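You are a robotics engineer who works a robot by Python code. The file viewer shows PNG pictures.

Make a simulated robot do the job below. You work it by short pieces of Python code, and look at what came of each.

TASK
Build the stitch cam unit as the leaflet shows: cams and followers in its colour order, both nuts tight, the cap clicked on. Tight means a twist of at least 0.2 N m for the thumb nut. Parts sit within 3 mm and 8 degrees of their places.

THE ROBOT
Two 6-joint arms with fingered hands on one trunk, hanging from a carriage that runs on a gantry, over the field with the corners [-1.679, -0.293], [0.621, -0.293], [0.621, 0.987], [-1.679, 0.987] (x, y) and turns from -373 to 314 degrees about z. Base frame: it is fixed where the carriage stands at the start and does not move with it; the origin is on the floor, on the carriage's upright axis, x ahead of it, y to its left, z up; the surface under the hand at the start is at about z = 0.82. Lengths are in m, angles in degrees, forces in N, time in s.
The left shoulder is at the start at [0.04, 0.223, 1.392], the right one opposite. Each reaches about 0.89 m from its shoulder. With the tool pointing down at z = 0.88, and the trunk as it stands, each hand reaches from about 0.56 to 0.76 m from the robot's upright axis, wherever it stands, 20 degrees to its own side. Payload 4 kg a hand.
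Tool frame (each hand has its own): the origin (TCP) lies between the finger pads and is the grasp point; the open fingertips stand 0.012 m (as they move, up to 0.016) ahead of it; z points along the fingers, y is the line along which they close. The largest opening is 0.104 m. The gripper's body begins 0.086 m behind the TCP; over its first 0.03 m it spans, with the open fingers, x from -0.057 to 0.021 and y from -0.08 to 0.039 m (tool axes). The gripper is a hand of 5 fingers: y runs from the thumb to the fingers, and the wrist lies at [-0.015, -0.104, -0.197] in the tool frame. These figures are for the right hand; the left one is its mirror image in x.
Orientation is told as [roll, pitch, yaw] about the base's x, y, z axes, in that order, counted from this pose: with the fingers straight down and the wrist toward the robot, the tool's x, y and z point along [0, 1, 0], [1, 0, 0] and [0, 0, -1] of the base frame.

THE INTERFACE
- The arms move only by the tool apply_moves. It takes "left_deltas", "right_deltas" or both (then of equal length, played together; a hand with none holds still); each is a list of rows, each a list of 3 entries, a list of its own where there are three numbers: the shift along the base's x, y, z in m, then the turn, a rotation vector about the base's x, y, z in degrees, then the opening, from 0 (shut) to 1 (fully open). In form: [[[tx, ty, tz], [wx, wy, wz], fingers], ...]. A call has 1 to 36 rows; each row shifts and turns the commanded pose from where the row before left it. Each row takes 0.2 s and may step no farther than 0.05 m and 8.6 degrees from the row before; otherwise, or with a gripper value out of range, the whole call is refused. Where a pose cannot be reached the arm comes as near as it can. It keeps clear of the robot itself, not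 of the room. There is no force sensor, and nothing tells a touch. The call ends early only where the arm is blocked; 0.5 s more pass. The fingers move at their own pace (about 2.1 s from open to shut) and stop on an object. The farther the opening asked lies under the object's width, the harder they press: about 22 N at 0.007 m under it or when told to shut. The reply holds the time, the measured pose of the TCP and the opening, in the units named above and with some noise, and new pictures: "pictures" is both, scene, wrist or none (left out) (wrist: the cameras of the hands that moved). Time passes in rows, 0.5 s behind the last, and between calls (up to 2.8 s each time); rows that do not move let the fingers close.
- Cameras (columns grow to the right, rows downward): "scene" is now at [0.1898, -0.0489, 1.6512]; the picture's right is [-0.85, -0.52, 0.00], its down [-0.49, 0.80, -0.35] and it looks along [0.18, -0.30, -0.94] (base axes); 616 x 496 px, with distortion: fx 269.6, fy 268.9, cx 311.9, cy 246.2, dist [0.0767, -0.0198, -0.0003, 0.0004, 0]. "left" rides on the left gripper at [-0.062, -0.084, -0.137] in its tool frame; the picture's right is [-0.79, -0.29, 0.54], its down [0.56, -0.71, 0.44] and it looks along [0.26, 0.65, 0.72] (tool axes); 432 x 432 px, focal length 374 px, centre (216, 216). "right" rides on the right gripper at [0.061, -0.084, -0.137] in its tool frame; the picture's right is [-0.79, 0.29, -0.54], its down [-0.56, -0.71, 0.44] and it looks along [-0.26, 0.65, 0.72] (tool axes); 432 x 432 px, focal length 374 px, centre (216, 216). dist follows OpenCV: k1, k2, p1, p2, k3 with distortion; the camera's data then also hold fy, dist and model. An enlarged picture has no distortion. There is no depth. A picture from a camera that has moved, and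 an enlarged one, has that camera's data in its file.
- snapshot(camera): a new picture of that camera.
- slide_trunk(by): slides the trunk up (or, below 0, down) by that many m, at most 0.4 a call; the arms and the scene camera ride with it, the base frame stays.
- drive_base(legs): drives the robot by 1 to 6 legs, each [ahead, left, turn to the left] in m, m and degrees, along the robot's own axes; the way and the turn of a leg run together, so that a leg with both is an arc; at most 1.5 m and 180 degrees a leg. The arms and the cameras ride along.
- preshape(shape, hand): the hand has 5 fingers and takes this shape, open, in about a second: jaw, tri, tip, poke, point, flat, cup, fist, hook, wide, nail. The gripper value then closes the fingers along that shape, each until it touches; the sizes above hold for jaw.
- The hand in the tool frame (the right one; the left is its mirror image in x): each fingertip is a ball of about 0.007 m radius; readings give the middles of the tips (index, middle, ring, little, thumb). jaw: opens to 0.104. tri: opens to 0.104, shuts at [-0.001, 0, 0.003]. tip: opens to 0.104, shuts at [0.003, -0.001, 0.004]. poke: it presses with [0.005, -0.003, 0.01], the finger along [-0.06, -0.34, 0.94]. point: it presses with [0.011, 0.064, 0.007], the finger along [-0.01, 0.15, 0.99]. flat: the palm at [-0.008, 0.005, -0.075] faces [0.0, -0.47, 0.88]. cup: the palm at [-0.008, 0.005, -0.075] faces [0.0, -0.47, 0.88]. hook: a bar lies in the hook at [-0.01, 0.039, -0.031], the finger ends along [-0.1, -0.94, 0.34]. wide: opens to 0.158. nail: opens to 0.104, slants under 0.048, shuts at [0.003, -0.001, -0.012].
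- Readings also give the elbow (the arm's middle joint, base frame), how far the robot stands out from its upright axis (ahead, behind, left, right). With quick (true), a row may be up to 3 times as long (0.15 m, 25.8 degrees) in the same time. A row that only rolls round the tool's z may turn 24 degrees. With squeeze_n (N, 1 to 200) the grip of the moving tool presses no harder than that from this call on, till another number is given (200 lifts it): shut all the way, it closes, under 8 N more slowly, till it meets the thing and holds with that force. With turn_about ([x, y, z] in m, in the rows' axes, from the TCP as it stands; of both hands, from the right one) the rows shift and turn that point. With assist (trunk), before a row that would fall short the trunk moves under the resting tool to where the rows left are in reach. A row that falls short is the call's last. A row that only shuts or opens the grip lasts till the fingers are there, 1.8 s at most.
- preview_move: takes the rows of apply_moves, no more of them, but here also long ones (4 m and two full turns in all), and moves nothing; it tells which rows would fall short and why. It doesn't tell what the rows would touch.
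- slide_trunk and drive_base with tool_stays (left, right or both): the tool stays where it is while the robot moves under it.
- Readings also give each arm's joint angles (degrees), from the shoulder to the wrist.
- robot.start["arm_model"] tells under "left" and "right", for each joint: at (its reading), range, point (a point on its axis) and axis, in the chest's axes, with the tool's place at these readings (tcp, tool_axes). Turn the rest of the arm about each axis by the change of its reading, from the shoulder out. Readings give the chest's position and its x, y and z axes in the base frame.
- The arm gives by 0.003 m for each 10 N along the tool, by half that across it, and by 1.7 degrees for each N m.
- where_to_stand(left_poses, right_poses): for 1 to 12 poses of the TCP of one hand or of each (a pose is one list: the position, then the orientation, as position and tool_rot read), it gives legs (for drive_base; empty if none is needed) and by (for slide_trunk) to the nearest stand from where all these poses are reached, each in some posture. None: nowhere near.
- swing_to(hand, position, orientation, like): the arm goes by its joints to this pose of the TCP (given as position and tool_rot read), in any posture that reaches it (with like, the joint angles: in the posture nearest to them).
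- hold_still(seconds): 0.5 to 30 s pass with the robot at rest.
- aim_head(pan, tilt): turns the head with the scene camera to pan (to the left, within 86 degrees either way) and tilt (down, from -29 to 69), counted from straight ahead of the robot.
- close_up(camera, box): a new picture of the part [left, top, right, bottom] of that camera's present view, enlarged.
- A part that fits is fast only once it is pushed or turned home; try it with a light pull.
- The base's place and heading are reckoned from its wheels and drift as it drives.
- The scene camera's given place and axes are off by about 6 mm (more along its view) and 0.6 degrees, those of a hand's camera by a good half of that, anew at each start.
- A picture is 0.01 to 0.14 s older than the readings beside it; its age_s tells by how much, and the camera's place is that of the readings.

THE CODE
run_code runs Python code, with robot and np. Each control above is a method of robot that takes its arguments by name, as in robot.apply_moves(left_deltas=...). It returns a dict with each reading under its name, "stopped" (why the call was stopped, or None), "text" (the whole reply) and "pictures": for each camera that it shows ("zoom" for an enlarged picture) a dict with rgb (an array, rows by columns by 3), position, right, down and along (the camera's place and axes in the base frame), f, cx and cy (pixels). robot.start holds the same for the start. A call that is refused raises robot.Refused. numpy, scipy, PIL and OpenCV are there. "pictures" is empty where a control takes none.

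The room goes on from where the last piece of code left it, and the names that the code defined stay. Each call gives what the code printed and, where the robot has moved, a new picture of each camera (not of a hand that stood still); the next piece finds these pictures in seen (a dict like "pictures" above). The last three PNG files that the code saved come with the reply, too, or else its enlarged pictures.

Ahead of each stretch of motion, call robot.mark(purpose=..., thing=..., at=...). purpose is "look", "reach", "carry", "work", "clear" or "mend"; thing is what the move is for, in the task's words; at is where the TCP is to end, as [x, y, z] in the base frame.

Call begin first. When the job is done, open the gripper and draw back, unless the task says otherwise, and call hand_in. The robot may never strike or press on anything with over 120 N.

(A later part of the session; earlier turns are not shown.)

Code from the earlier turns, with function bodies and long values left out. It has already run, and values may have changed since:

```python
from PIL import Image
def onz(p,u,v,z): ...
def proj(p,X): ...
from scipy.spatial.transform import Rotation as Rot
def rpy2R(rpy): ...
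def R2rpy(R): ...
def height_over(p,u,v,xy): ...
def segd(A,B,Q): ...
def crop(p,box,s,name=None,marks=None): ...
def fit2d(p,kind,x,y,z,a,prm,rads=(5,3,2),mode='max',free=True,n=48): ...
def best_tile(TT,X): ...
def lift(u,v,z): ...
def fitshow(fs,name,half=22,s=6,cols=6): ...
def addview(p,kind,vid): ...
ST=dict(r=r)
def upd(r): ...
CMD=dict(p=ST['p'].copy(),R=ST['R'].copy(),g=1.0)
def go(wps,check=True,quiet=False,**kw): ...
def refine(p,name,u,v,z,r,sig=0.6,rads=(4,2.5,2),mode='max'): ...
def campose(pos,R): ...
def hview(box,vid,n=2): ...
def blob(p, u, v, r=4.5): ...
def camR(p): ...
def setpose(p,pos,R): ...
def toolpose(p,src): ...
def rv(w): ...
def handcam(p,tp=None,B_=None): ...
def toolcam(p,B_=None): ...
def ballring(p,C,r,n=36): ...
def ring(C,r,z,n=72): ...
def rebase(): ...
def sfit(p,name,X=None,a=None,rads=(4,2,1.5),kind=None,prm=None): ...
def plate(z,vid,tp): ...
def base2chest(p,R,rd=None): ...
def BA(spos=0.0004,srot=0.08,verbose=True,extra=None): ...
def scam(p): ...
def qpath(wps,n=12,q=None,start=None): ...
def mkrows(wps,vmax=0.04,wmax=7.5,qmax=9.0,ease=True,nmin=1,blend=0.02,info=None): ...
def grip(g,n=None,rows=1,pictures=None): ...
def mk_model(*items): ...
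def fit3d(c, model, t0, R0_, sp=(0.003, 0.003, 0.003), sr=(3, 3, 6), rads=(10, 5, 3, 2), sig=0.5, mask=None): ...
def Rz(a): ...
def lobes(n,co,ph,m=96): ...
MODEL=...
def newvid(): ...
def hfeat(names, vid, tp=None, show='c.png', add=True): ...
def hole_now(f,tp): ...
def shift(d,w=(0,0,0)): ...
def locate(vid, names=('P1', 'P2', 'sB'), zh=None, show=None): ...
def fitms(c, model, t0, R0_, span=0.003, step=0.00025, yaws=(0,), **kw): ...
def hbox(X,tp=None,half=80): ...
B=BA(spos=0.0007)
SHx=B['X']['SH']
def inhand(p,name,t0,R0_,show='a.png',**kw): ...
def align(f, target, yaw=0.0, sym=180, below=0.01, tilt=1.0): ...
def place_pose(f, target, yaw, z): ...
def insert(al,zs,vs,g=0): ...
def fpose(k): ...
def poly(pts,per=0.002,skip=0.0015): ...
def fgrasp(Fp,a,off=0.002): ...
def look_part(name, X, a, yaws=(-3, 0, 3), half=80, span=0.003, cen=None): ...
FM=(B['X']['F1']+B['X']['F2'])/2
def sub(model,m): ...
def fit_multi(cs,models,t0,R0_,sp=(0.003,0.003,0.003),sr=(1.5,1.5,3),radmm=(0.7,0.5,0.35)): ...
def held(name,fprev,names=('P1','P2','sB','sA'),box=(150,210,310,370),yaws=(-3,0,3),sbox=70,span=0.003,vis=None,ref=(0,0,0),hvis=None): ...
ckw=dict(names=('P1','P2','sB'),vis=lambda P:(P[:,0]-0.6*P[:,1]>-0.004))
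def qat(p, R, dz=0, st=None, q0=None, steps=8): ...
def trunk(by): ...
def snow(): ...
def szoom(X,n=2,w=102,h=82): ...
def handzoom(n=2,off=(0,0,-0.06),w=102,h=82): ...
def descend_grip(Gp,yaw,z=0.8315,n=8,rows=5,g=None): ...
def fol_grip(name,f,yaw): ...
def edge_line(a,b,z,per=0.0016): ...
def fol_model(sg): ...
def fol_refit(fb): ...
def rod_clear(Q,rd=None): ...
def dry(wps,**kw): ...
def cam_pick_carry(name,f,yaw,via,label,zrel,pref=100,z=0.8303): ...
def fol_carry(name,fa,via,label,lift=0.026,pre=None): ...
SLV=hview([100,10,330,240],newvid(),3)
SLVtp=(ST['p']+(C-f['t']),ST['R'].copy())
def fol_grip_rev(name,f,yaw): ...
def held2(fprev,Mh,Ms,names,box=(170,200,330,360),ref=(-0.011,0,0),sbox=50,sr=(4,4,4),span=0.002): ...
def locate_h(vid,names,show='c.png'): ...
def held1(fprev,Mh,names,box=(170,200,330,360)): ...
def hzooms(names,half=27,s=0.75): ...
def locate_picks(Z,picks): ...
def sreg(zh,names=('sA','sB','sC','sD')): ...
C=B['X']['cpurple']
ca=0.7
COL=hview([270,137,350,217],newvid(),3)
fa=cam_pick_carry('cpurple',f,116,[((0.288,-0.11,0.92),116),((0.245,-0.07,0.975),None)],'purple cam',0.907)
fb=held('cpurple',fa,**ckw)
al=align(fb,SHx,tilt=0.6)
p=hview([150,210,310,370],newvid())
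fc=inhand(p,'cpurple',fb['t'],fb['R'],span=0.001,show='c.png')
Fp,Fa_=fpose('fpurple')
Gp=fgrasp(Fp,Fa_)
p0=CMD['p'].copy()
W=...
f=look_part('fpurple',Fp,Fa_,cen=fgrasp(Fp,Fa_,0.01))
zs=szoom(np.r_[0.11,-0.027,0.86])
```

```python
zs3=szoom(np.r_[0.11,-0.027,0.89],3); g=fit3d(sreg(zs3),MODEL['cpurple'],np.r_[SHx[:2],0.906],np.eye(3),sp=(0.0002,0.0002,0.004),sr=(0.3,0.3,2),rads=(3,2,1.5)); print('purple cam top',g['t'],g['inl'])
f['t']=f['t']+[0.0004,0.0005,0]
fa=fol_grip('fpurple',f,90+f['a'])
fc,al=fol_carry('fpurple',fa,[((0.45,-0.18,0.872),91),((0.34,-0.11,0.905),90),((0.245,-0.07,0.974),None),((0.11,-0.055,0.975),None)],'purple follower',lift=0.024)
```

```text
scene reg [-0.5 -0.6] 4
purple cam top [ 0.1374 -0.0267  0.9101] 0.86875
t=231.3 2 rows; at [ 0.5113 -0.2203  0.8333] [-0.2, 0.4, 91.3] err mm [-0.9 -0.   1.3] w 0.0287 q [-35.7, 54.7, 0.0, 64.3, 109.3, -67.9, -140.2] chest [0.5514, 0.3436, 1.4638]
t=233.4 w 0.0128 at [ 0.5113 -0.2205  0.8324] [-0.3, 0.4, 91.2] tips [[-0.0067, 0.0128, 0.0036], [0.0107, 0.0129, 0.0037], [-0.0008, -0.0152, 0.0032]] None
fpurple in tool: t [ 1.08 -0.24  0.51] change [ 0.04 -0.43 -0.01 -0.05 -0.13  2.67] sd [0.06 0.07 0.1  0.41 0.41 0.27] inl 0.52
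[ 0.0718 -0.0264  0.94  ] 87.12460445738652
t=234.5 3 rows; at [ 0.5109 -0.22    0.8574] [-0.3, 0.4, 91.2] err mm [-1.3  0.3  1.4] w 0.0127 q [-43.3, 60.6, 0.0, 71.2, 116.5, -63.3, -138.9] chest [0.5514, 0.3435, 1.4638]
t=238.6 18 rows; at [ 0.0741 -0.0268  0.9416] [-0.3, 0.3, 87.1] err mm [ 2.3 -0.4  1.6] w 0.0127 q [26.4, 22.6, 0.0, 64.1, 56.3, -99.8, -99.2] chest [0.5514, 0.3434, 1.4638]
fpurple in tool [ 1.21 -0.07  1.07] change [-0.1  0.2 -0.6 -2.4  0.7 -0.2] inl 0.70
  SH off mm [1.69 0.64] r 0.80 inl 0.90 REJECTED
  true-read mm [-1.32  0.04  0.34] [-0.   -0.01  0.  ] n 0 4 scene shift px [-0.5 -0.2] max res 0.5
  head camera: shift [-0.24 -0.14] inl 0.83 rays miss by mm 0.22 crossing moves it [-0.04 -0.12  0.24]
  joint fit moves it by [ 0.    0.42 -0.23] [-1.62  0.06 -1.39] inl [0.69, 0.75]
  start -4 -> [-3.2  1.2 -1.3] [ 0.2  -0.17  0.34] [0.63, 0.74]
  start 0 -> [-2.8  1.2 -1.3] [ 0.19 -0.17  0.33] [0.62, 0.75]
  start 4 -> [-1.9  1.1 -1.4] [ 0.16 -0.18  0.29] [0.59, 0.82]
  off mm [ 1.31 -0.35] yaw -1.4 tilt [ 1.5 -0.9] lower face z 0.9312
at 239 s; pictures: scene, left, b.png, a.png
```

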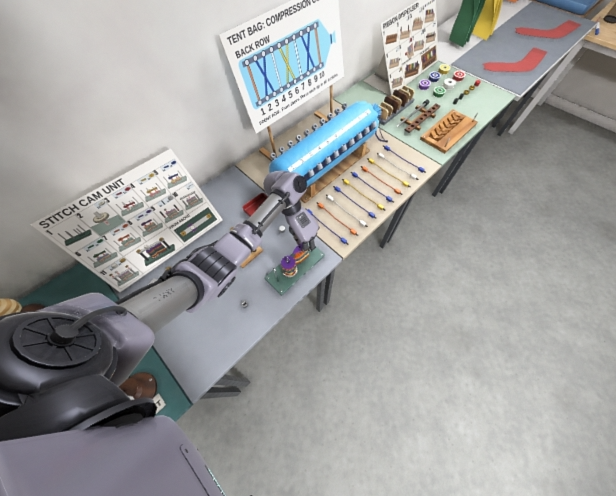

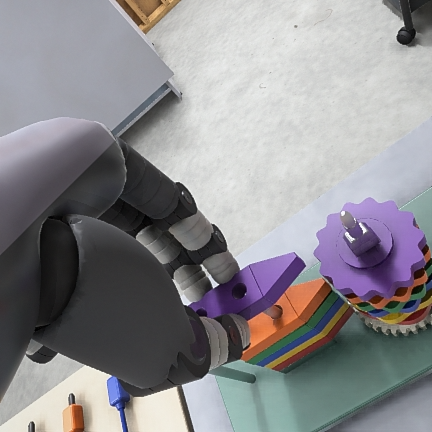

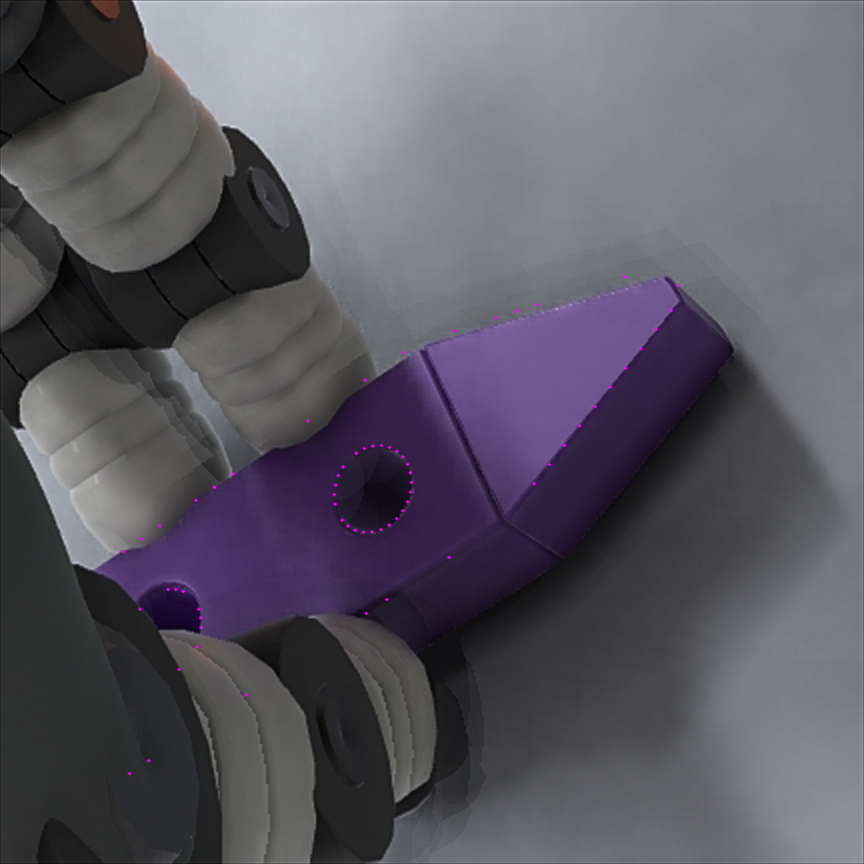

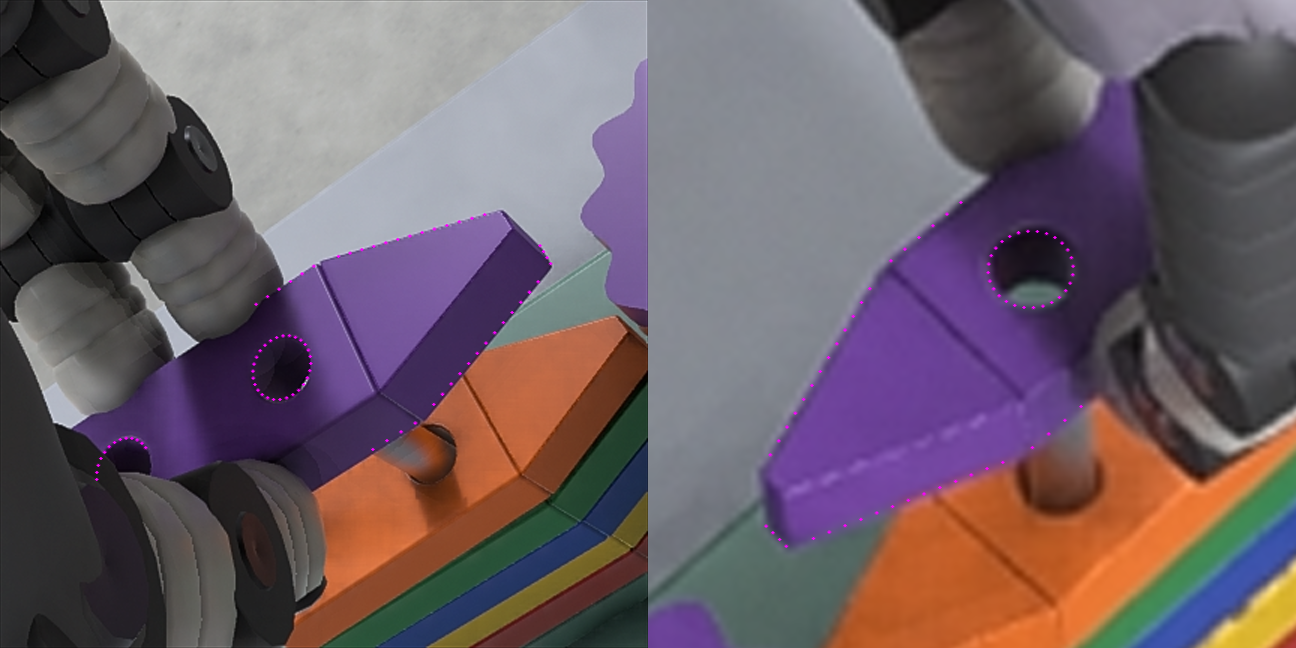

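```python
al=align(fc,FM,sym=360,tilt=0.4)
r=insert(al,[0.933,0.921,0.9105],[0.004,0.006,0.006])
p=hview([170,200,330,360],newvid()); crop(p,[0,0,432,432],1.5,'a.png')
# the sleeves, from the picture taken at the green cam
c=handcam(SLV,SLVtp)
for k,(u,v) in dict(s1=(276,148),s2=(76,106)).items(): print(k,B['X'][k],onz(c,u/2,v/2,B['X'][k][2]))
print('foot s1',height_over(c,(588+672)/4,(600+562)/4,B['X']['s1'][:2]),'foot s2',height_over(c,(392+461)/4,(509+472)/4,B['X']['s2'][:2]))
X=B['X']['s1']; print(fit2d(c,'circ',X[0],X[1],X[2],0,[0.0077],rads=(8,4,2))['prm'])
```

```text
off mm [ 1.31 -0.35] yaw -1.4 tilt [ 0.7 -0.4] lower face z 0.9312
t=240.1 6 rows; at [ 0.0712 -0.027   0.9121] [-0.5, -0.7, 88.3] err mm [ 0.8 -0.8  1.6] w 0.0127 q [29.0, 21.4, 0.0, 54.5, 54.9, -95.6, -104.0] chest [0.5514, 0.3434, 1.4639]
s1 [ 0.2277 -0.1816  0.92  ] [ 0.2274 -0.1809  0.92  ]
s2 [ 0.1738 -0.1831  0.92  ] [ 0.173  -0.1824  0.92  ]
foot s1 [ 0.2278 -0.1814  0.8297] foot s2 [ 0.1736 -0.1837  0.8297]
[0.0077]
at 240 s; pictures: scene, left, a.png
```

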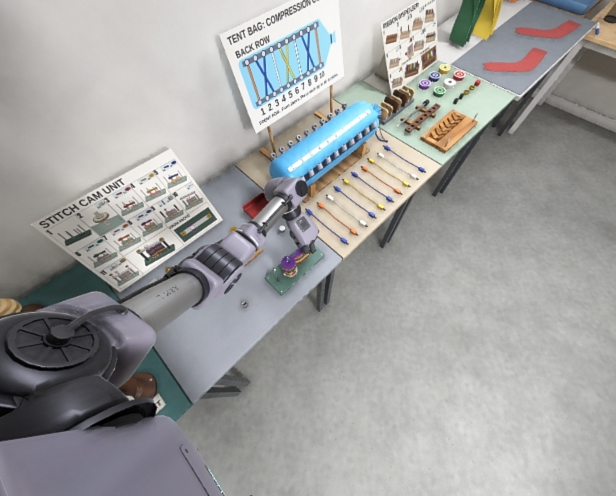

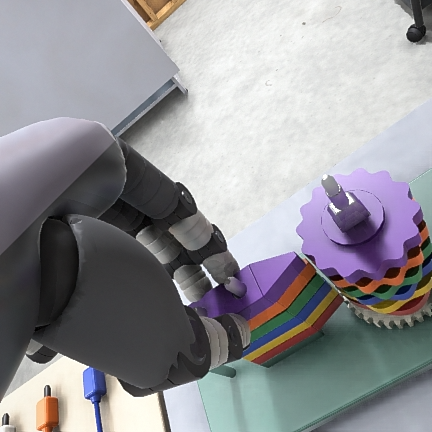

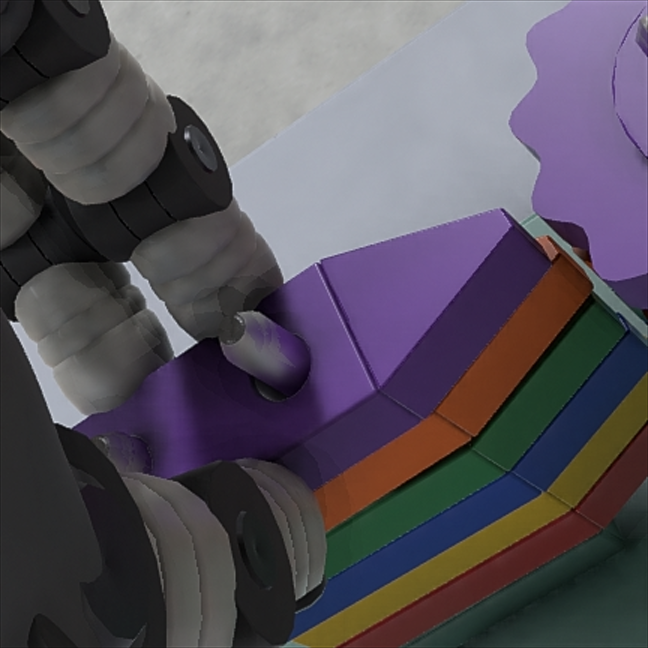

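```python
S1,S2_=B['X']['s1'],B['X']['s2']; P1x,P2x=B['X']['P1'],B['X']['P2']
for nm,X in (('s1',S1),('s2',S2_)):
    for yw in (90,115,140,180):
        print(nm,yw,[qat([X[0],X[1],z],yw) for z in (0.912,0.975)])
for nm,X in (('P1',P1x),('P2',P2x)):
    for yw in (90,110,130):
        print(nm,yw,[qat([X[0],X[1],z],yw) for z in (0.915,1.045)])
```

```text
s1 90 [(array([   5.,   46.,    0.,   66.,   82.,  -91., -111.]), 0.0), (array([  -3.,   56.,    0.,   80.,   93.,  -89., -102.]), 0.0)]
s1 115 [(array([ -8.,  52.,   0.,  76.,  94., -69., -90.]), 0.0), (array([-17.,  65.,   0.,  88., 105., -62., -84.]), 0.0)]
s1 140 [(array([-21.,  57.,   0.,  87.,  94., -44., -65.]), 0.0), (array([-35.,  77.,   0.,  97., 112., -30., -62.]), 0.0)]
s1 180 [(array([-32.,  50.,   0.,  98.,  38., -26.,  12.]), 0.0), (array([-49.,  69.,   0., 104.,  16., -16.,  54.]), 0.0)]
s2 90 [(array([  21.,   39.,    0.,   50.,   70.,  -96., -117.]), 0.0), (array([  13.,   47.,    0.,   68.,   81.,  -98., -105.]), 0.0)]
s2 115 [(array([  7.,  45.,   0.,  65.,  84., -77., -91.]), 0.0), (array([ -0.,  54.,   0.,  79.,  92., -75., -82.]), 0.0)]
s2 140 [(array([ -7.,  49.,   0.,  79.,  85., -55., -64.]), 0.0), (array([-15.,  61.,   0.,  91.,  92., -50., -55.]), 0.0)]
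s2 180 [(array([-19.,  44.,   0.,  92.,  43., -36.,   2.]), 0.0), (array([-28.,  57.,   0., 103.,  41., -34.,  18.]), 0.0)]
P1 90 [(array([ -0.,  32.,   0.,  91.,  69., -90., -90.]), 0.0), (array([ -4.,  50.,   0., 111.,  87., -89., -71.]), 0.0)]
P1 110 [(array([ -8.,  36.,   0.,  98.,  70., -74., -72.]), 0.0), (array([-14.,  59.,   0., 118.,  85., -66., -53.]), 0.0)]
P1 130 [(array([-15.,  36.,   0., 104.,  63., -60., -51.]), 0.0), (array([-26.,  66.,   0., 124.,  73., -47., -27.]), 0.0)]
P2 90 [(array([  44.,   19.,    0.,   30.,   49.,  -89., -112.]), 0.0), (array([  34.,   24.,    0.,   71.,   60., -108.,  -87.]), 0.0)]
P2 110 [(array([ 29.,  21.,   0.,  55.,  55., -83., -86.]), 0.0), (array([ 26.,  28.,   0.,  82.,  62., -96., -66.]), 0.0)]
P2 130 [(array([ 20.,  22.,   0.,  69.,  53., -72., -64.]), 0.0), (array([ 18.,  29.,   0.,  92.,  57., -85., -46.]), 0.0)]
at 240 s; pictures: none, as the robot has not moved
```

```python
def cyl_model(c,t,R,r,L,zr=(0.1,0.95),top=(),bottom=True,n=24,redge=0.0003):
    # edges of an upright cylinder (origin at the top face) as camera c sees them
    o=R.T@(c['position']-t); a=np.arctan2(o[1],o[0]); d=np.hypot(o[0],o[1]); b=np.arccos(min(r/d,1)); P=[];N=[];T=[]
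    if zr:
        for s in (-1,1):
            e=np.array([np.cos(a+s*b),np.sin(a+s*b),0])
            for z in np.linspace(zr[0],zr[1],n): P.append(r*e+[0,0,-z*L]); N.append(e); T.append([0,0,1.])
    def arc(rr,z,a0,a1,k):
        for th in np.linspace(a0,a1,k):
            e=np.array([np.cos(th),np.sin(th),0]); P.append(rr*e+[0,0,z]); N.append(e); T.append([-e[1],e[0],0])
    if bottom: arc(r-redge*0.5,-L+redge*0.5,a-b*0.9,a+b*0.9,20)
    for rr in top: arc(rr,0,0,2*np.pi*(1-1/28),28)
    return np.array(P),np.array(N),np.array(T)
robot.mark(purpose='clear',thing='purple follower',at=[0.072,-0.027,0.975])
r=grip(0.27,rows=1); p0=CMD['p'].copy()
def tcp_for(X,yaw,off=(0.0012,-0.001)):
    R=rpy2R([0,0,yaw]); return np.array(X)-R@np.r_[off,0]
Gp=tcp_for(S2_,110)
robot.mark(purpose='reach',thing='sleeve',at=[Gp[0],Gp[1],0.912])
W=[(np.r_[p0[:2],0.974],None,0.28),((0.13,-0.13,0.97),103,0.28),((Gp[0],Gp[1],0.956),110,0.28),((Gp[0],Gp[1],0.942),110,0.28)]
r=go(W,vmax=[0.03,0.04,0.03,0.014],qmax=6.5,blend=0.012)
def look_round(X,radii,half=60,span=0.003,show='a.png'):
    p=hview(hbox(X,half=half),newvid()); M=mk_model(*[('circ',[rr],[0,0,0],36) for rr in radii])
    f=fitms(handcam(p),M,X,np.eye(3),sp=(0.003,0.003,0.0003),sr=(0.1,0.1,0.1),span=span); print('seen off mm',((f['t']-X)*1e3).round(2),'inl %.2f'%f['inl']); crop(p,[0,0,432,432],1.6,show,marks=f['pts']); return f
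f=look_round(S2_,[0.0077,0.0036])
zs=szoom(np.r_[0.11,-0.027,0.87]); crop(zs,[130,70,490,430],2,'b.png');
```

```text
t=241.5 w 0.0259 at [ 0.071  -0.0265  0.9122] [-0.4, -0.6, 88.3] tips [[-0.0073, 0.0217, 0.0035], [0.01, 0.0208, 0.004], [0.0, -0.0231, 0.0028]] None
t=243.9 10 rows; at [ 0.175  -0.1819  0.9427] [-0.4, 0.1, 110.0] err mm [ 0.4 -0.2  0.7] w 0.0258 q [5.2, 48.4, 0.0, 70.6, 86.0, -81.3, -90.5] chest [0.5513, 0.3435, 1.4638]
seen off mm [-1.57  0.84  0.17] inl 0.72
at 244 s; pictures: scene, left, a.png, b.png
```

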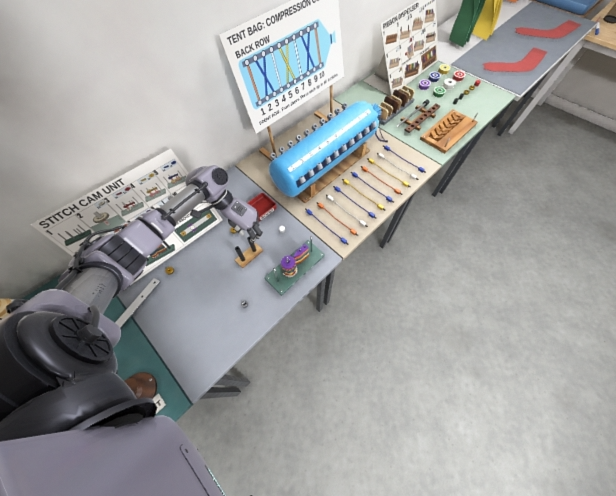

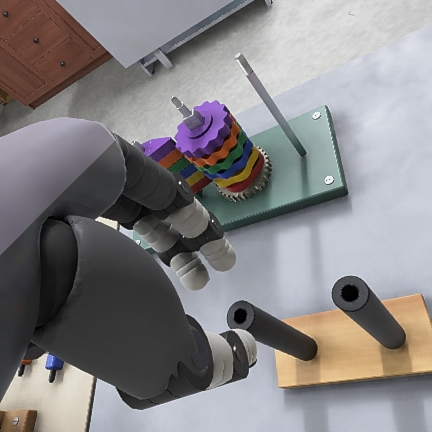

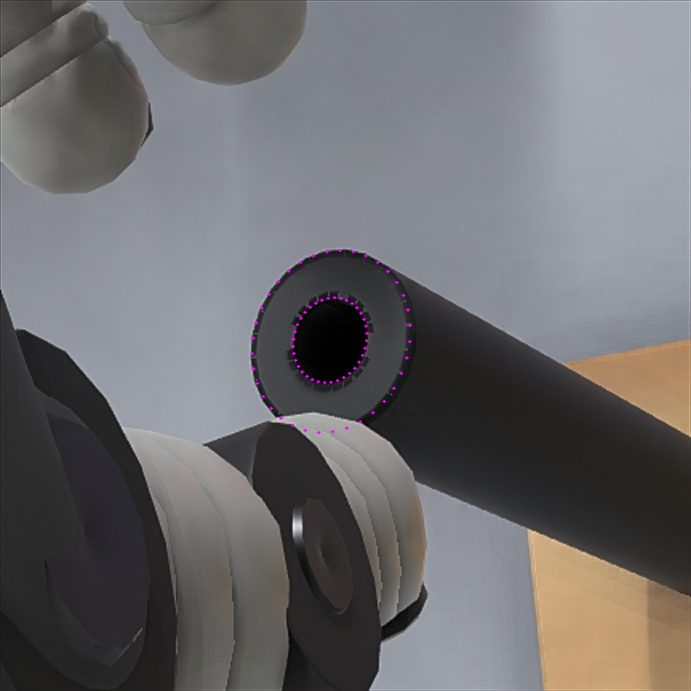

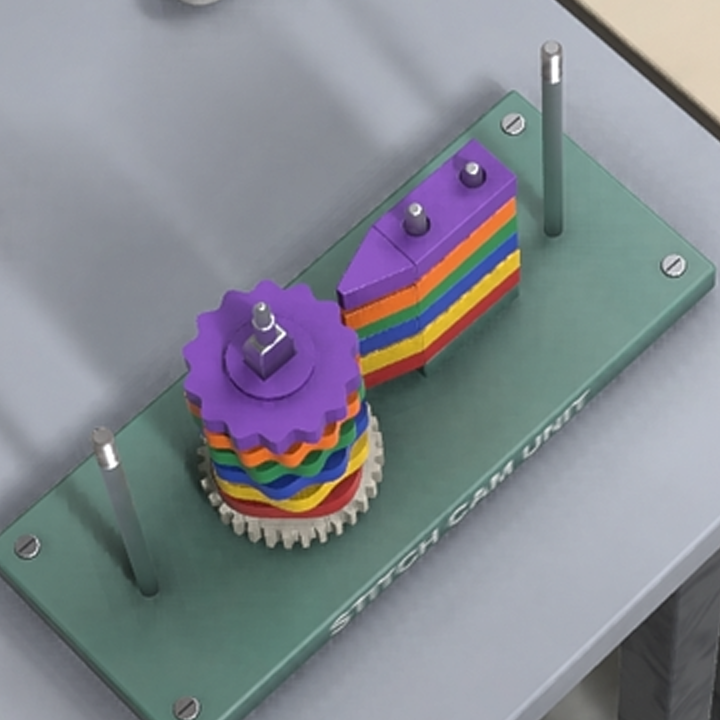

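```python
pz=hview([150,85,290,225],newvid()); crop(pz,[0,0,432,432],2,'c.png')
Gp=tcp_for(f['t'],110); e=ST['p']-CMD['p']
r=go([((Gp[0]-0.5*e[0],Gp[1]-0.5*e[1],0.912),110,0.28)],vmax=0.011,qmax=4)
r=grip(0.0,8,rows=4); p0=CMD['p'].copy()
p=hview([170,220,330,380],newvid()); crop(p,[0,0,432,432],1.5,'b.png')
assert 0.004<r['left_gripper_width']<0.017
robot.mark(purpose='carry',thing='sleeve',at=[P2x[0],P2x[1],0.916])
r=go([(p0+[0,0,0.02],None,0),(p0+[0,0,0.06],None,0)],vmax=[0.008,0.016],ease=False,qmax=4)
p=hview([170,220,330,380],newvid()); crop(p,[0,0,432,432],1.5,'a.png');
```

```text
t=245.0 4 rows; at [ 0.1727 -0.182   0.9137] [-0.4, 0.1, 109.9] err mm [-0.1 -1.2  1.7] w 0.0258 q [9.5, 44.0, 0.0, 62.8, 81.4, -81.9, -95.6] chest [0.5514, 0.3435, 1.4638]
t=246.9 w 0.0032 at [ 0.173  -0.1824  0.9139] [-0.4, 0.2, 109.9] tips [[-0.0066, 0.0098, 0.0055], [0.01, 0.0078, 0.0042], [-0.0003, -0.0131, 0.0026]] None
Traceback (most recent call last):
  File "code97", line 7, in <module>
    assert 0.004<r['left_gripper_width']<0.017
           ^^^^^^^^^^^^^^^^^^^^^^^^^^^^^^^^^^^
AssertionError
at 247 s; pictures: scene, left, c.png, b.png
```

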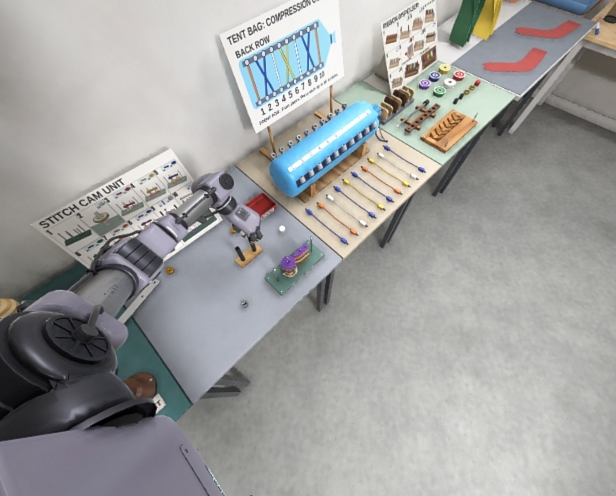

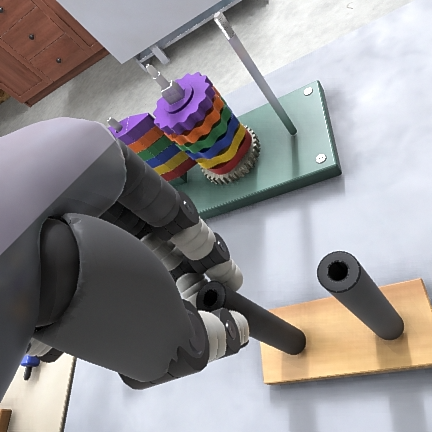

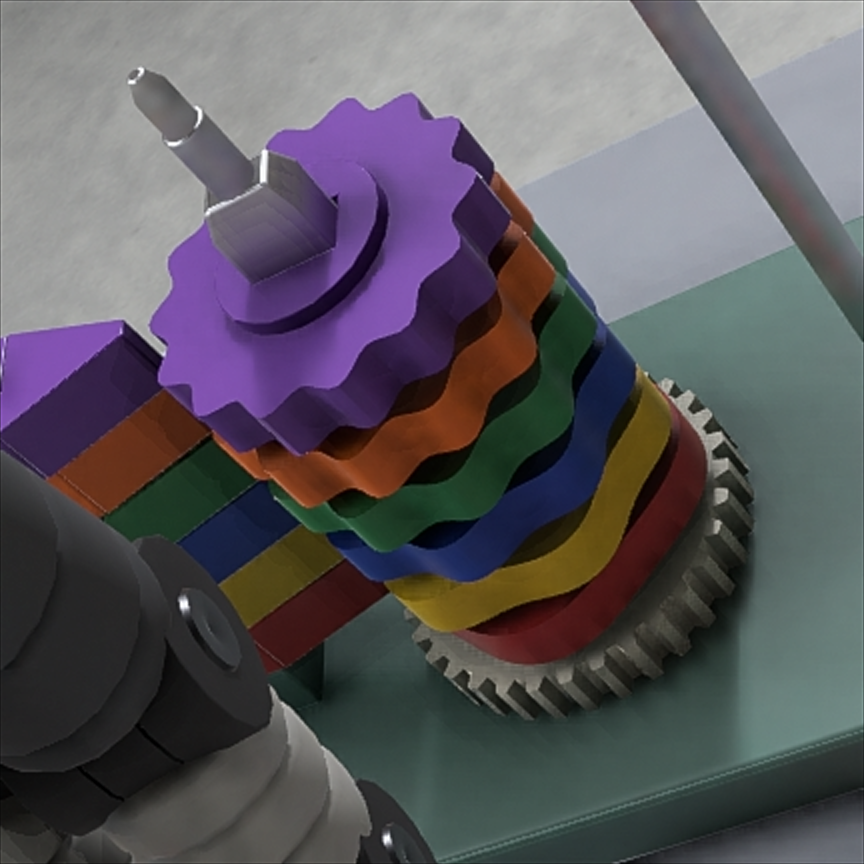

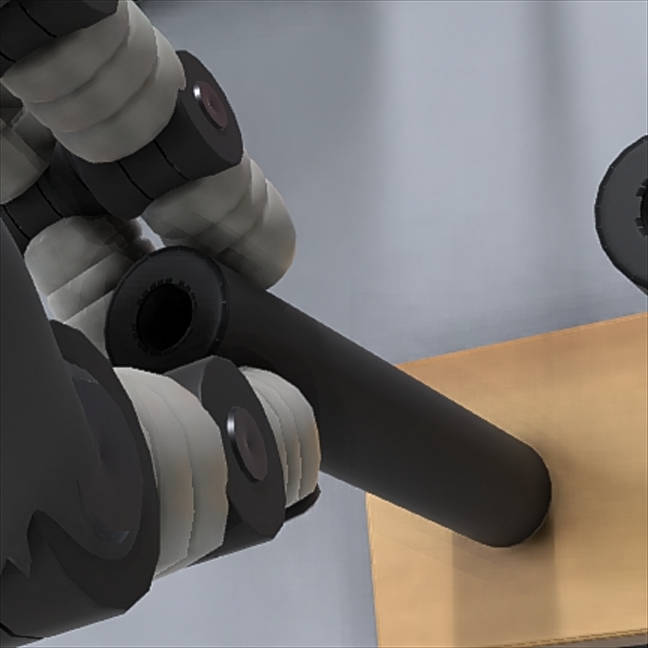

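```python
robot.mark(purpose='carry',thing='sleeve',at=[P2x[0],P2x[1],0.916])
r=go([(p0+[0,0,0.02],None,0),(p0+[0,0,0.06],None,0)],vmax=[0.008,0.016],ease=False,qmax=4)
p=hview([170,220,330,380],newvid()); crop(p,[0,0,432,432],1.5,'a.png')
zh=handzoom(off=(0,0,0.03),n=2); crop(zh,[100,50,516,450],2,'b.png');
```

```text
t=248.4 5 rows; at [ 0.1733 -0.1821  0.9749] [-0.4, 0.4, 109.8] err mm [ 0.5 -1.3  2.9] w 0.0032 q [2.8, 52.6, 0.0, 77.0, 89.5, -80.8, -85.6] chest [0.5514, 0.3434, 1.4638]
at 248 s; pictures: scene, left, a.png, b.png
```

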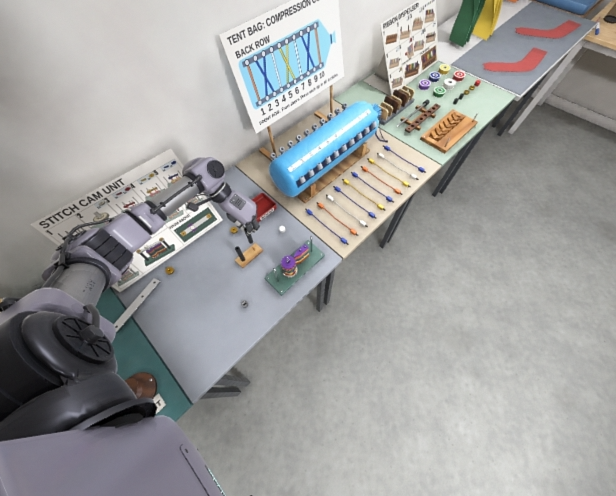

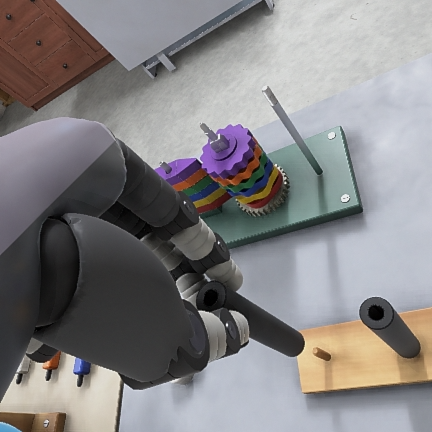

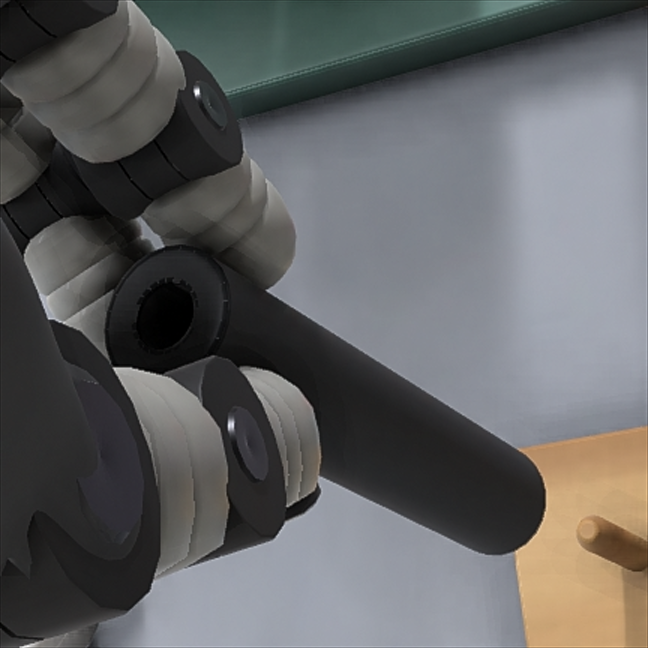

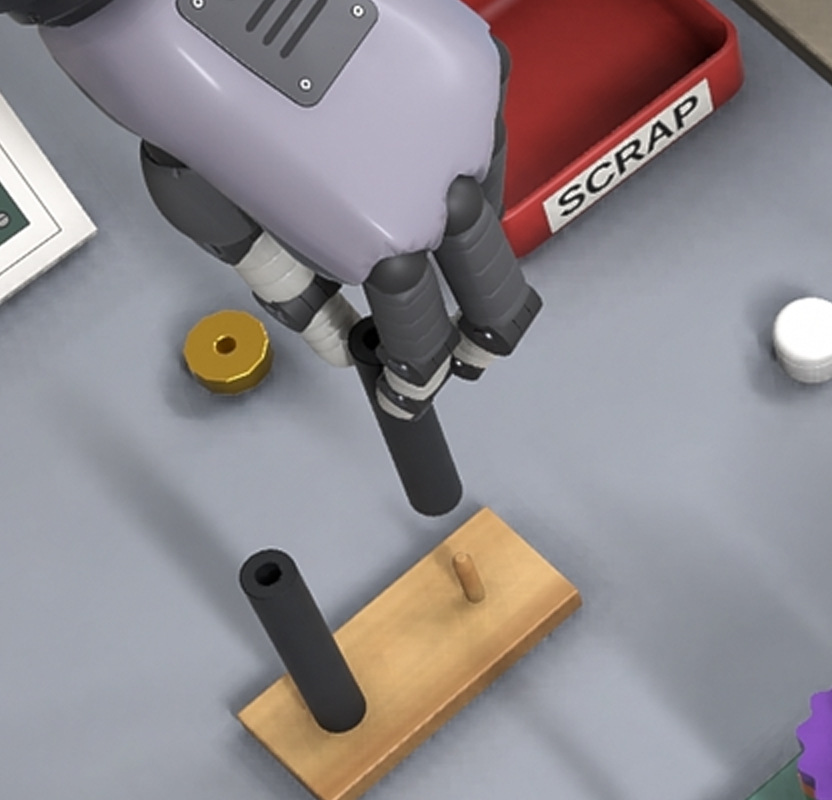

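```python
LS=0.090
def sleeve_inhand(p,t0,R0_):
    c=toolcam(p); t,R=t0,R0_
    for rm in ((2.5,1.5,1.0),(0.8,0.5)):
        M=cyl_model(c,t,R,0.008,LS,zr=(0.45,0.95),top=(0.0036,)); t,R,oks,v=fit_multi([c],[M],t,R,sp=(0.003,0.003,0.0005),sr=(3,3,0.01),radmm=rm)
    return t,R
t0=np.array([0.001,-0.0005,-0.0062]); R0_=np.diag([1.,-1,-1])
ti,Ri=sleeve_inhand(p,t0,R0_); low=ti+Ri@[0,0,-LS]; print('top',ti*1e3,'low',low*1e3)
def sleeve_held(ti,Ri,target,names=('sD','sC','P1','sB','SH')):
    vid=newvid(); p=hview([175,225,335,385],vid); ti,Ri=sleeve_inhand(p,ti,Ri); zh=handzoom(off=(0,0,0.0),n=2); tp=locate(vid,names,zh=zh)
    zb=szoom(np.r_[target[:2],0.94],2); cs=sreg(zb); ch=handcam(p,tp); t,R=tp[0]+tp[1]@ti,tp[1]@Ri; t1=t+R@[0,0,-LS]
    for rm in ((1.5,1.0,0.7),(0.6,0.4)):
        Mh=cyl_model(ch,t,R,0.008,LS,zr=(0.45,0.95),top=(0.0036,)); Ms=cyl_model(cs,t,R,0.008,LS,zr=(0.5,0.95))
        t,R,oks,v=fit_multi([ch,cs],[Mh,Ms],t,R,sp=(0.002,0.002,0.001),sr=(3,3,0.01),radmm=rm)
    lo=t+R@[0,0,-LS]; print('  joint fit moves the low end by',((lo-t1)*1e3).round(2),'inl',[float(round(o.mean(),2)) for o in oks]); u,w=proj(cs,lo).round()
    Image.fromarray(np.hstack([crop(p,[0,0,432,432],1.5,marks=np.r_[proj(ch,t+Mh[0]@R.T),[proj(ch,target)]]),crop(cs,[u-60,w-70,u+60,w+50],5.4+1e-6,marks=np.r_[proj(cs,t+Ms[0]@R.T),[proj(cs,target)]])])).save('a.png')
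    return dict(T=t,RR=R,tp=tp,t=tp[1].T@(t-tp[0]),R=tp[1].T@R)
def level_pose(ti,Ri,target,yaw,zlow,L,k=0.8):
    Rt=rpy2R([0,0,yaw]); z=(Rt@Ri)[:,2]; Rt=rv(np.cross(z,[0,0,1.])*k)@Rt; return np.r_[target[:2],zlow]-Rt@(ti+Ri@[0,0,-L]),Rt
pp,Rt=level_pose(ti,Ri,P2x,110,0.953,LS); pp=pp-np.r_[0.0005,-0.0005,0.001]; print(pp,R2rpy(Rt))
W=[((0.09,-0.115,1.03),None,0),(pp+[0.005,-0.02,0.014],Rt,0),(pp+[0,0,0.012],Rt,0),(pp,Rt,0)]
r=go(W,vmax=[0.035,0.035,0.02,0.012],qmax=6,blend=0.01)
fs_=sleeve_held(ti,Ri,P2x); al=align(fs_,P2x,sym=0,below=LS,tilt=0.8)
```

```text
top [ 1.1988  0.9216 -5.9334] low [ 2.6647 -1.5155 84.0216]
[ 0.0283 -0.026   1.0361] [ -0.7467  -1.2412 110.0081]
t=250.6 9 rows; at [ 0.0283 -0.0269  1.037 ] [-0.8, -0.7, 110.0] err mm [-0.  -0.9  0.9] w 0.0036 q [26.0, 27.7, 0.0, 80.5, 62.7, -95.7, -67.4] chest [0.5514, 0.3434, 1.4638]
  sD off mm [ 0.21 -0.84] r 3.52 inl 0.96 
  sC off mm [-0.14 -0.41] r 3.46 inl 0.73 
  true-read mm [0.13 0.19 1.33] [ 0.05 -0.06  0.01] n 2 3 scene shift px [-0.3 -0.1] max res 0.7
  scene reg [-0.3 -0.1] 2
  joint fit moves the low end by [ 0.37 -0.24  1.06] inl [0.68, 0.85]
  off mm [ 0.29 -1.41] yaw 0.0 tilt [0.9 0.1] lower face z 0.9552
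at 251 s; pictures: scene, left, a.png
```

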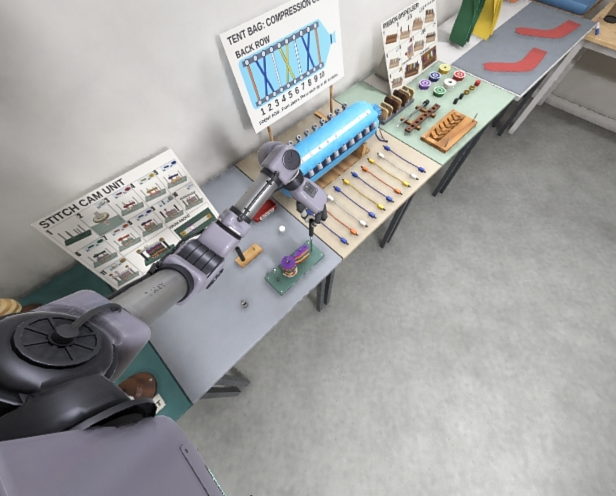

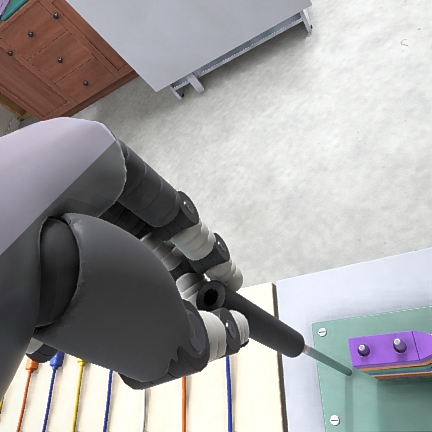

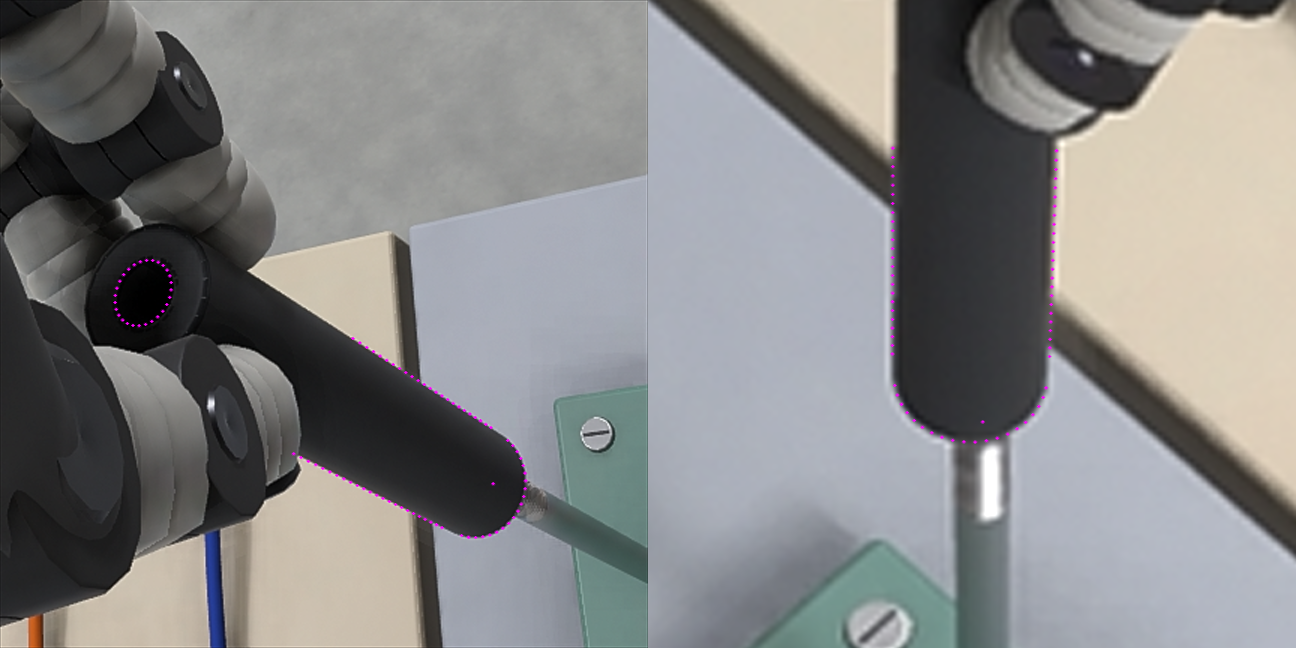

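```python
import inspect
print(al)
print(ST['p'], R2rpy(ST['R']), CMD)
```

```text
(array([ 0.0281, -0.0259,  1.0361]), array([[-0.9397, -0.342 ,  0.0034],
       [-0.3416,  0.939 ,  0.0405],
       [-0.017 ,  0.0369, -0.9992]]), np.float64(0.9551469351784263))
[ 0.0283 -0.0269  1.037 ] [ -0.8  -0.7 110. ] {'p': array([ 0.0283, -0.026 ,  1.0361]), 'R': array([[-0.9397, -0.3421,  0.0048],
       [-0.3419,  0.9394,  0.0248],
       [-0.013 ,  0.0217, -0.9997]]), 'g': 0}
at 251 s; pictures: none, as the robot has not moved
```

```python
robot.mark(purpose="carry",thing="sleeve",at=[0.028,-0.026,0.918])
r=insert(al,[1.019],[0.004])
p=hview([175,225,335,385],newvid()); ti2,Ri2=sleeve_inhand(p,fs_['t'],fs_['R'])
print(fs_['t']*1e3, ti2*1e3, np.degrees(Rot.from_matrix(Ri2@fs_['R'].T).as_rotvec()))
zb=szoom(np.r_[P2x[:2],0.94],2); cs=sreg(zb); u,w=proj(cs,np.r_[P2x[:2],0.94]).round()
Image.fromarray(np.hstack([crop(p,[0,0,432,432],1.5),crop(cs,[u-60,w-70,u+60,w+50],5.4+1e-6)])).save('a.png')
```

```text
t=252.0 5 rows; at [ 0.0299 -0.0258  1.0215] [-1.1, -1.7, 109.9] err mm [1.8 0.1 2.5] w 0.0036 q [25.8, 27.1, 0.0, 77.2, 63.0, -93.9, -70.0] chest [0.5514, 0.3434, 1.4638]
[ 0.8027  0.7281 -6.813 ] [ 0.8209  0.7908 -6.4291] [-0.0259  0.3114  0.    ]
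  scene reg [-0.1 -0.6] 2
at 252 s; pictures: scene, left, a.png
```

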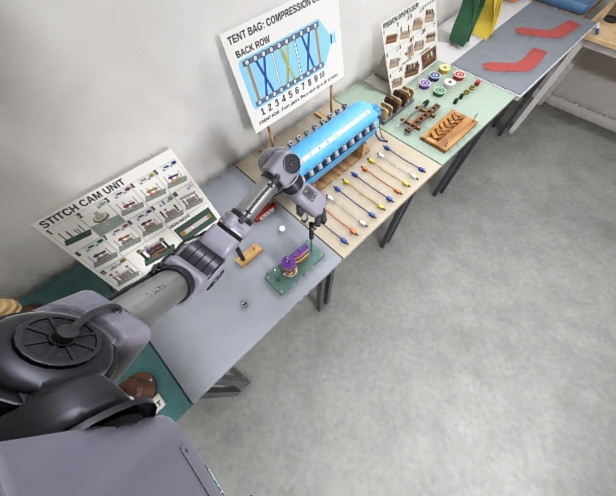

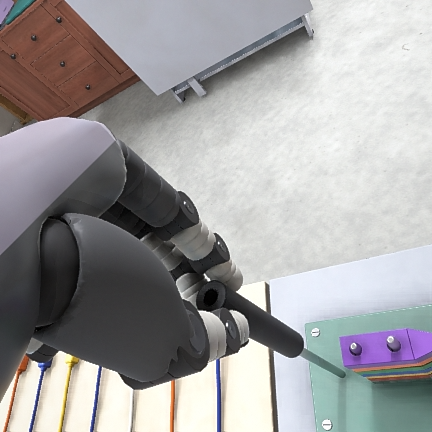

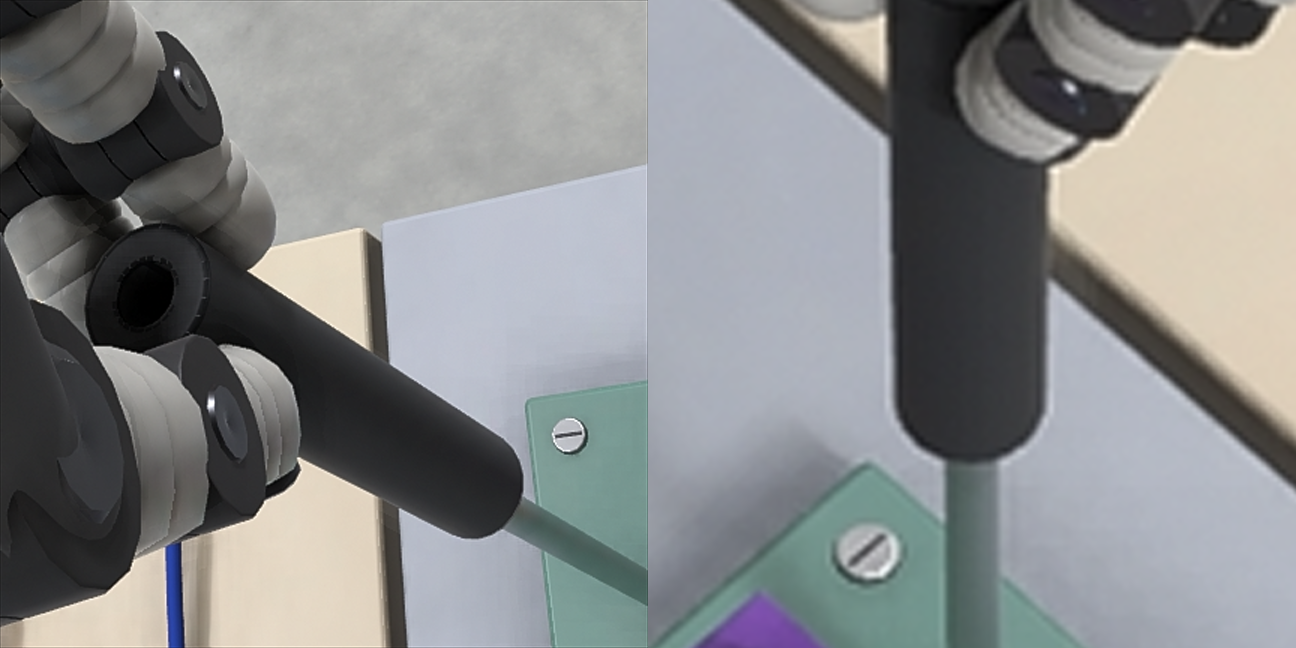

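```python
p1,R1,zb=al
r=go([(np.r_[p1[:2],1.0],R1,0),(np.r_[p1[:2],0.925],R1,0),(np.r_[p1[:2],0.9165],R1,0)],vmax=[0.012,0.02,0.005],ease=False,blend=0.0005,qmax=5)
p=hview([175,225,335,385],newvid()); ti3,Ri3=sleeve_inhand(p,ti2,Ri2)
print(ti3*1e3, np.degrees(Rot.from_matrix(Ri3@Ri2.T).as_rotvec()))
zb=szoom(np.r_[P2x[:2],0.89],2); cs=sreg(zb); u,w=proj(cs,np.r_[P2x[:2],0.89]).round()
Image.fromarray(np.hstack([crop(p,[0,0,432,432],1.5),crop(cs,[u-108,w-108,u+108,w+108],3+1e-6)])).save('a.png')
```

```text
t=254.0 8 rows; at [ 0.0302 -0.0273  0.9187] [-1.0, -1.7, 109.9] err mm [ 2.1 -1.4  2.2] w 0.0036 q [29.8, 22.0, 0.0, 54.0, 57.9, -83.6, -86.7] chest [0.5514, 0.3435, 1.4638]
[ 1.6506  0.601  -6.1789] [-0.5654 -0.5769  0.0001]
  scene reg [-0.2 -0.3] 3
at 254 s; pictures: scene, left, a.png
```

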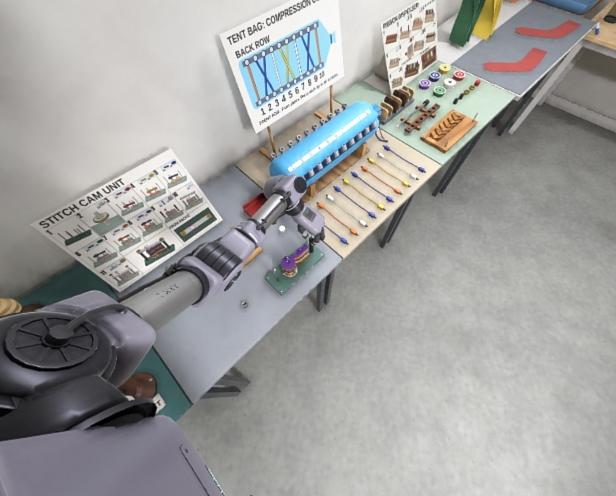

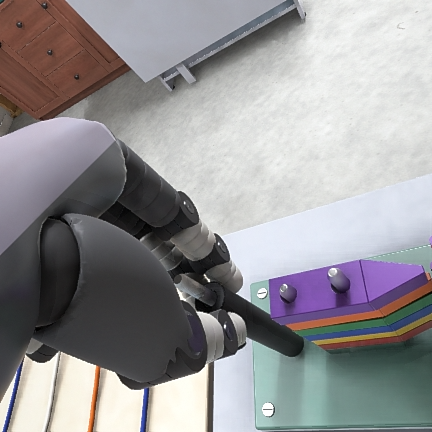

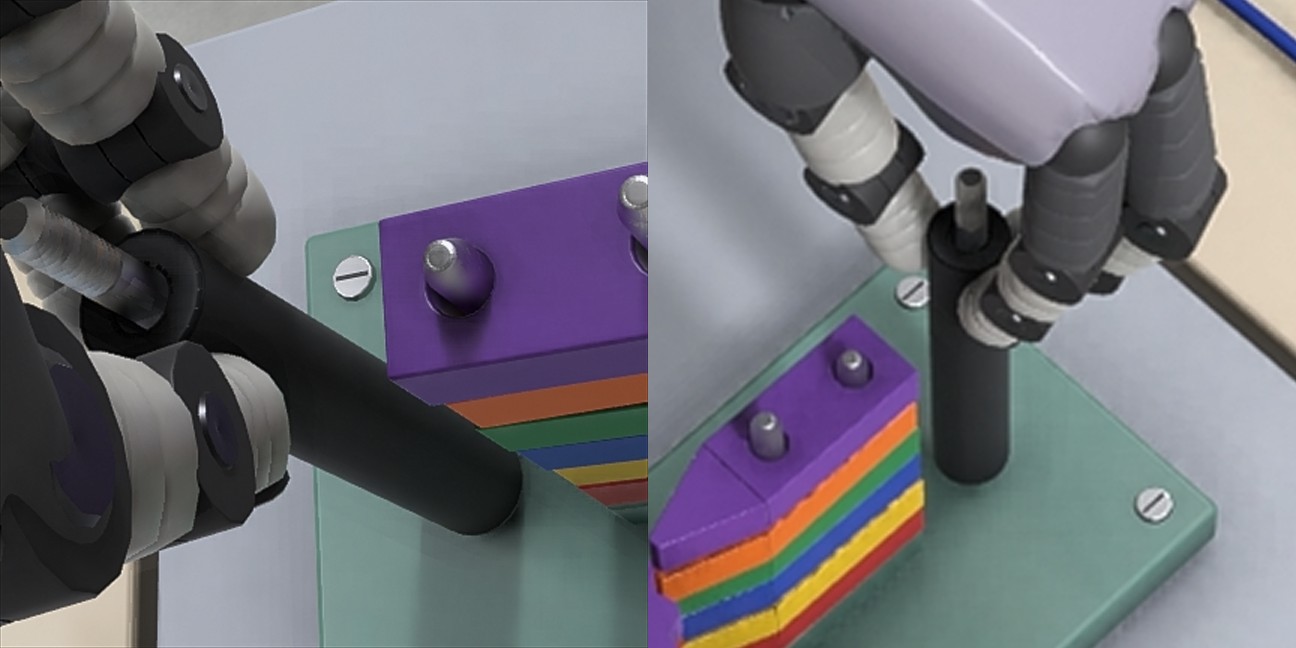

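```python
print(S1)
r=go([(CMD['p']+[0,0,-0.0012],None,0)],vmax=0.004,ease=False)
robot.mark(purpose="clear",thing="sleeve",at=[0.028,-0.026,0.98])
grip(0.27,rows=2)
Xs=np.array(S1[:3],float); 
print(tcp_for(Xs,100))
wp=[(np.r_[CMD['p'][:2],0.980],None,0.27),((0.12,-0.11,0.985),105,0.28),((Xs[0],Xs[1],0.975),100,0.28),((Xs[0],Xs[1],0.942),100,0.28)]
dry(wp)
```

```text
[ 0.2277 -0.1816  0.92  ]
t=254.6 1 rows; at [ 0.029  -0.0268  0.9169] [-1.0, -1.7, 109.9] err mm [ 0.9 -0.9  1.6] w 0.0035 q [29.9, 21.9, 0.0, 53.6, 57.8, -83.5, -87.0] chest [0.5513, 0.3434, 1.4639]
t=256.2 w 0.0301 at [ 0.0292 -0.0267  0.9164] [-1.1, -1.7, 109.9] tips [[-0.0066, 0.0213, 0.0043], [0.0099, 0.0208, 0.0039], [-0.0005, -0.0227, 0.0032]] None
[ 0.2287 -0.1804  0.92  ]
10 rows; q min [ -7.  22.   0.  53.  58. -91. -98.] max [ 30.  58.   0.  83.  97. -80. -76.] end [ -4.  53.   0.  77.  92. -81. -98.] ik err 0.0000 rod [0.264 0.264 0.334 0.519 0.486 0.44 ]
   every row is in reach
at 256 s; pictures: scene, left
```

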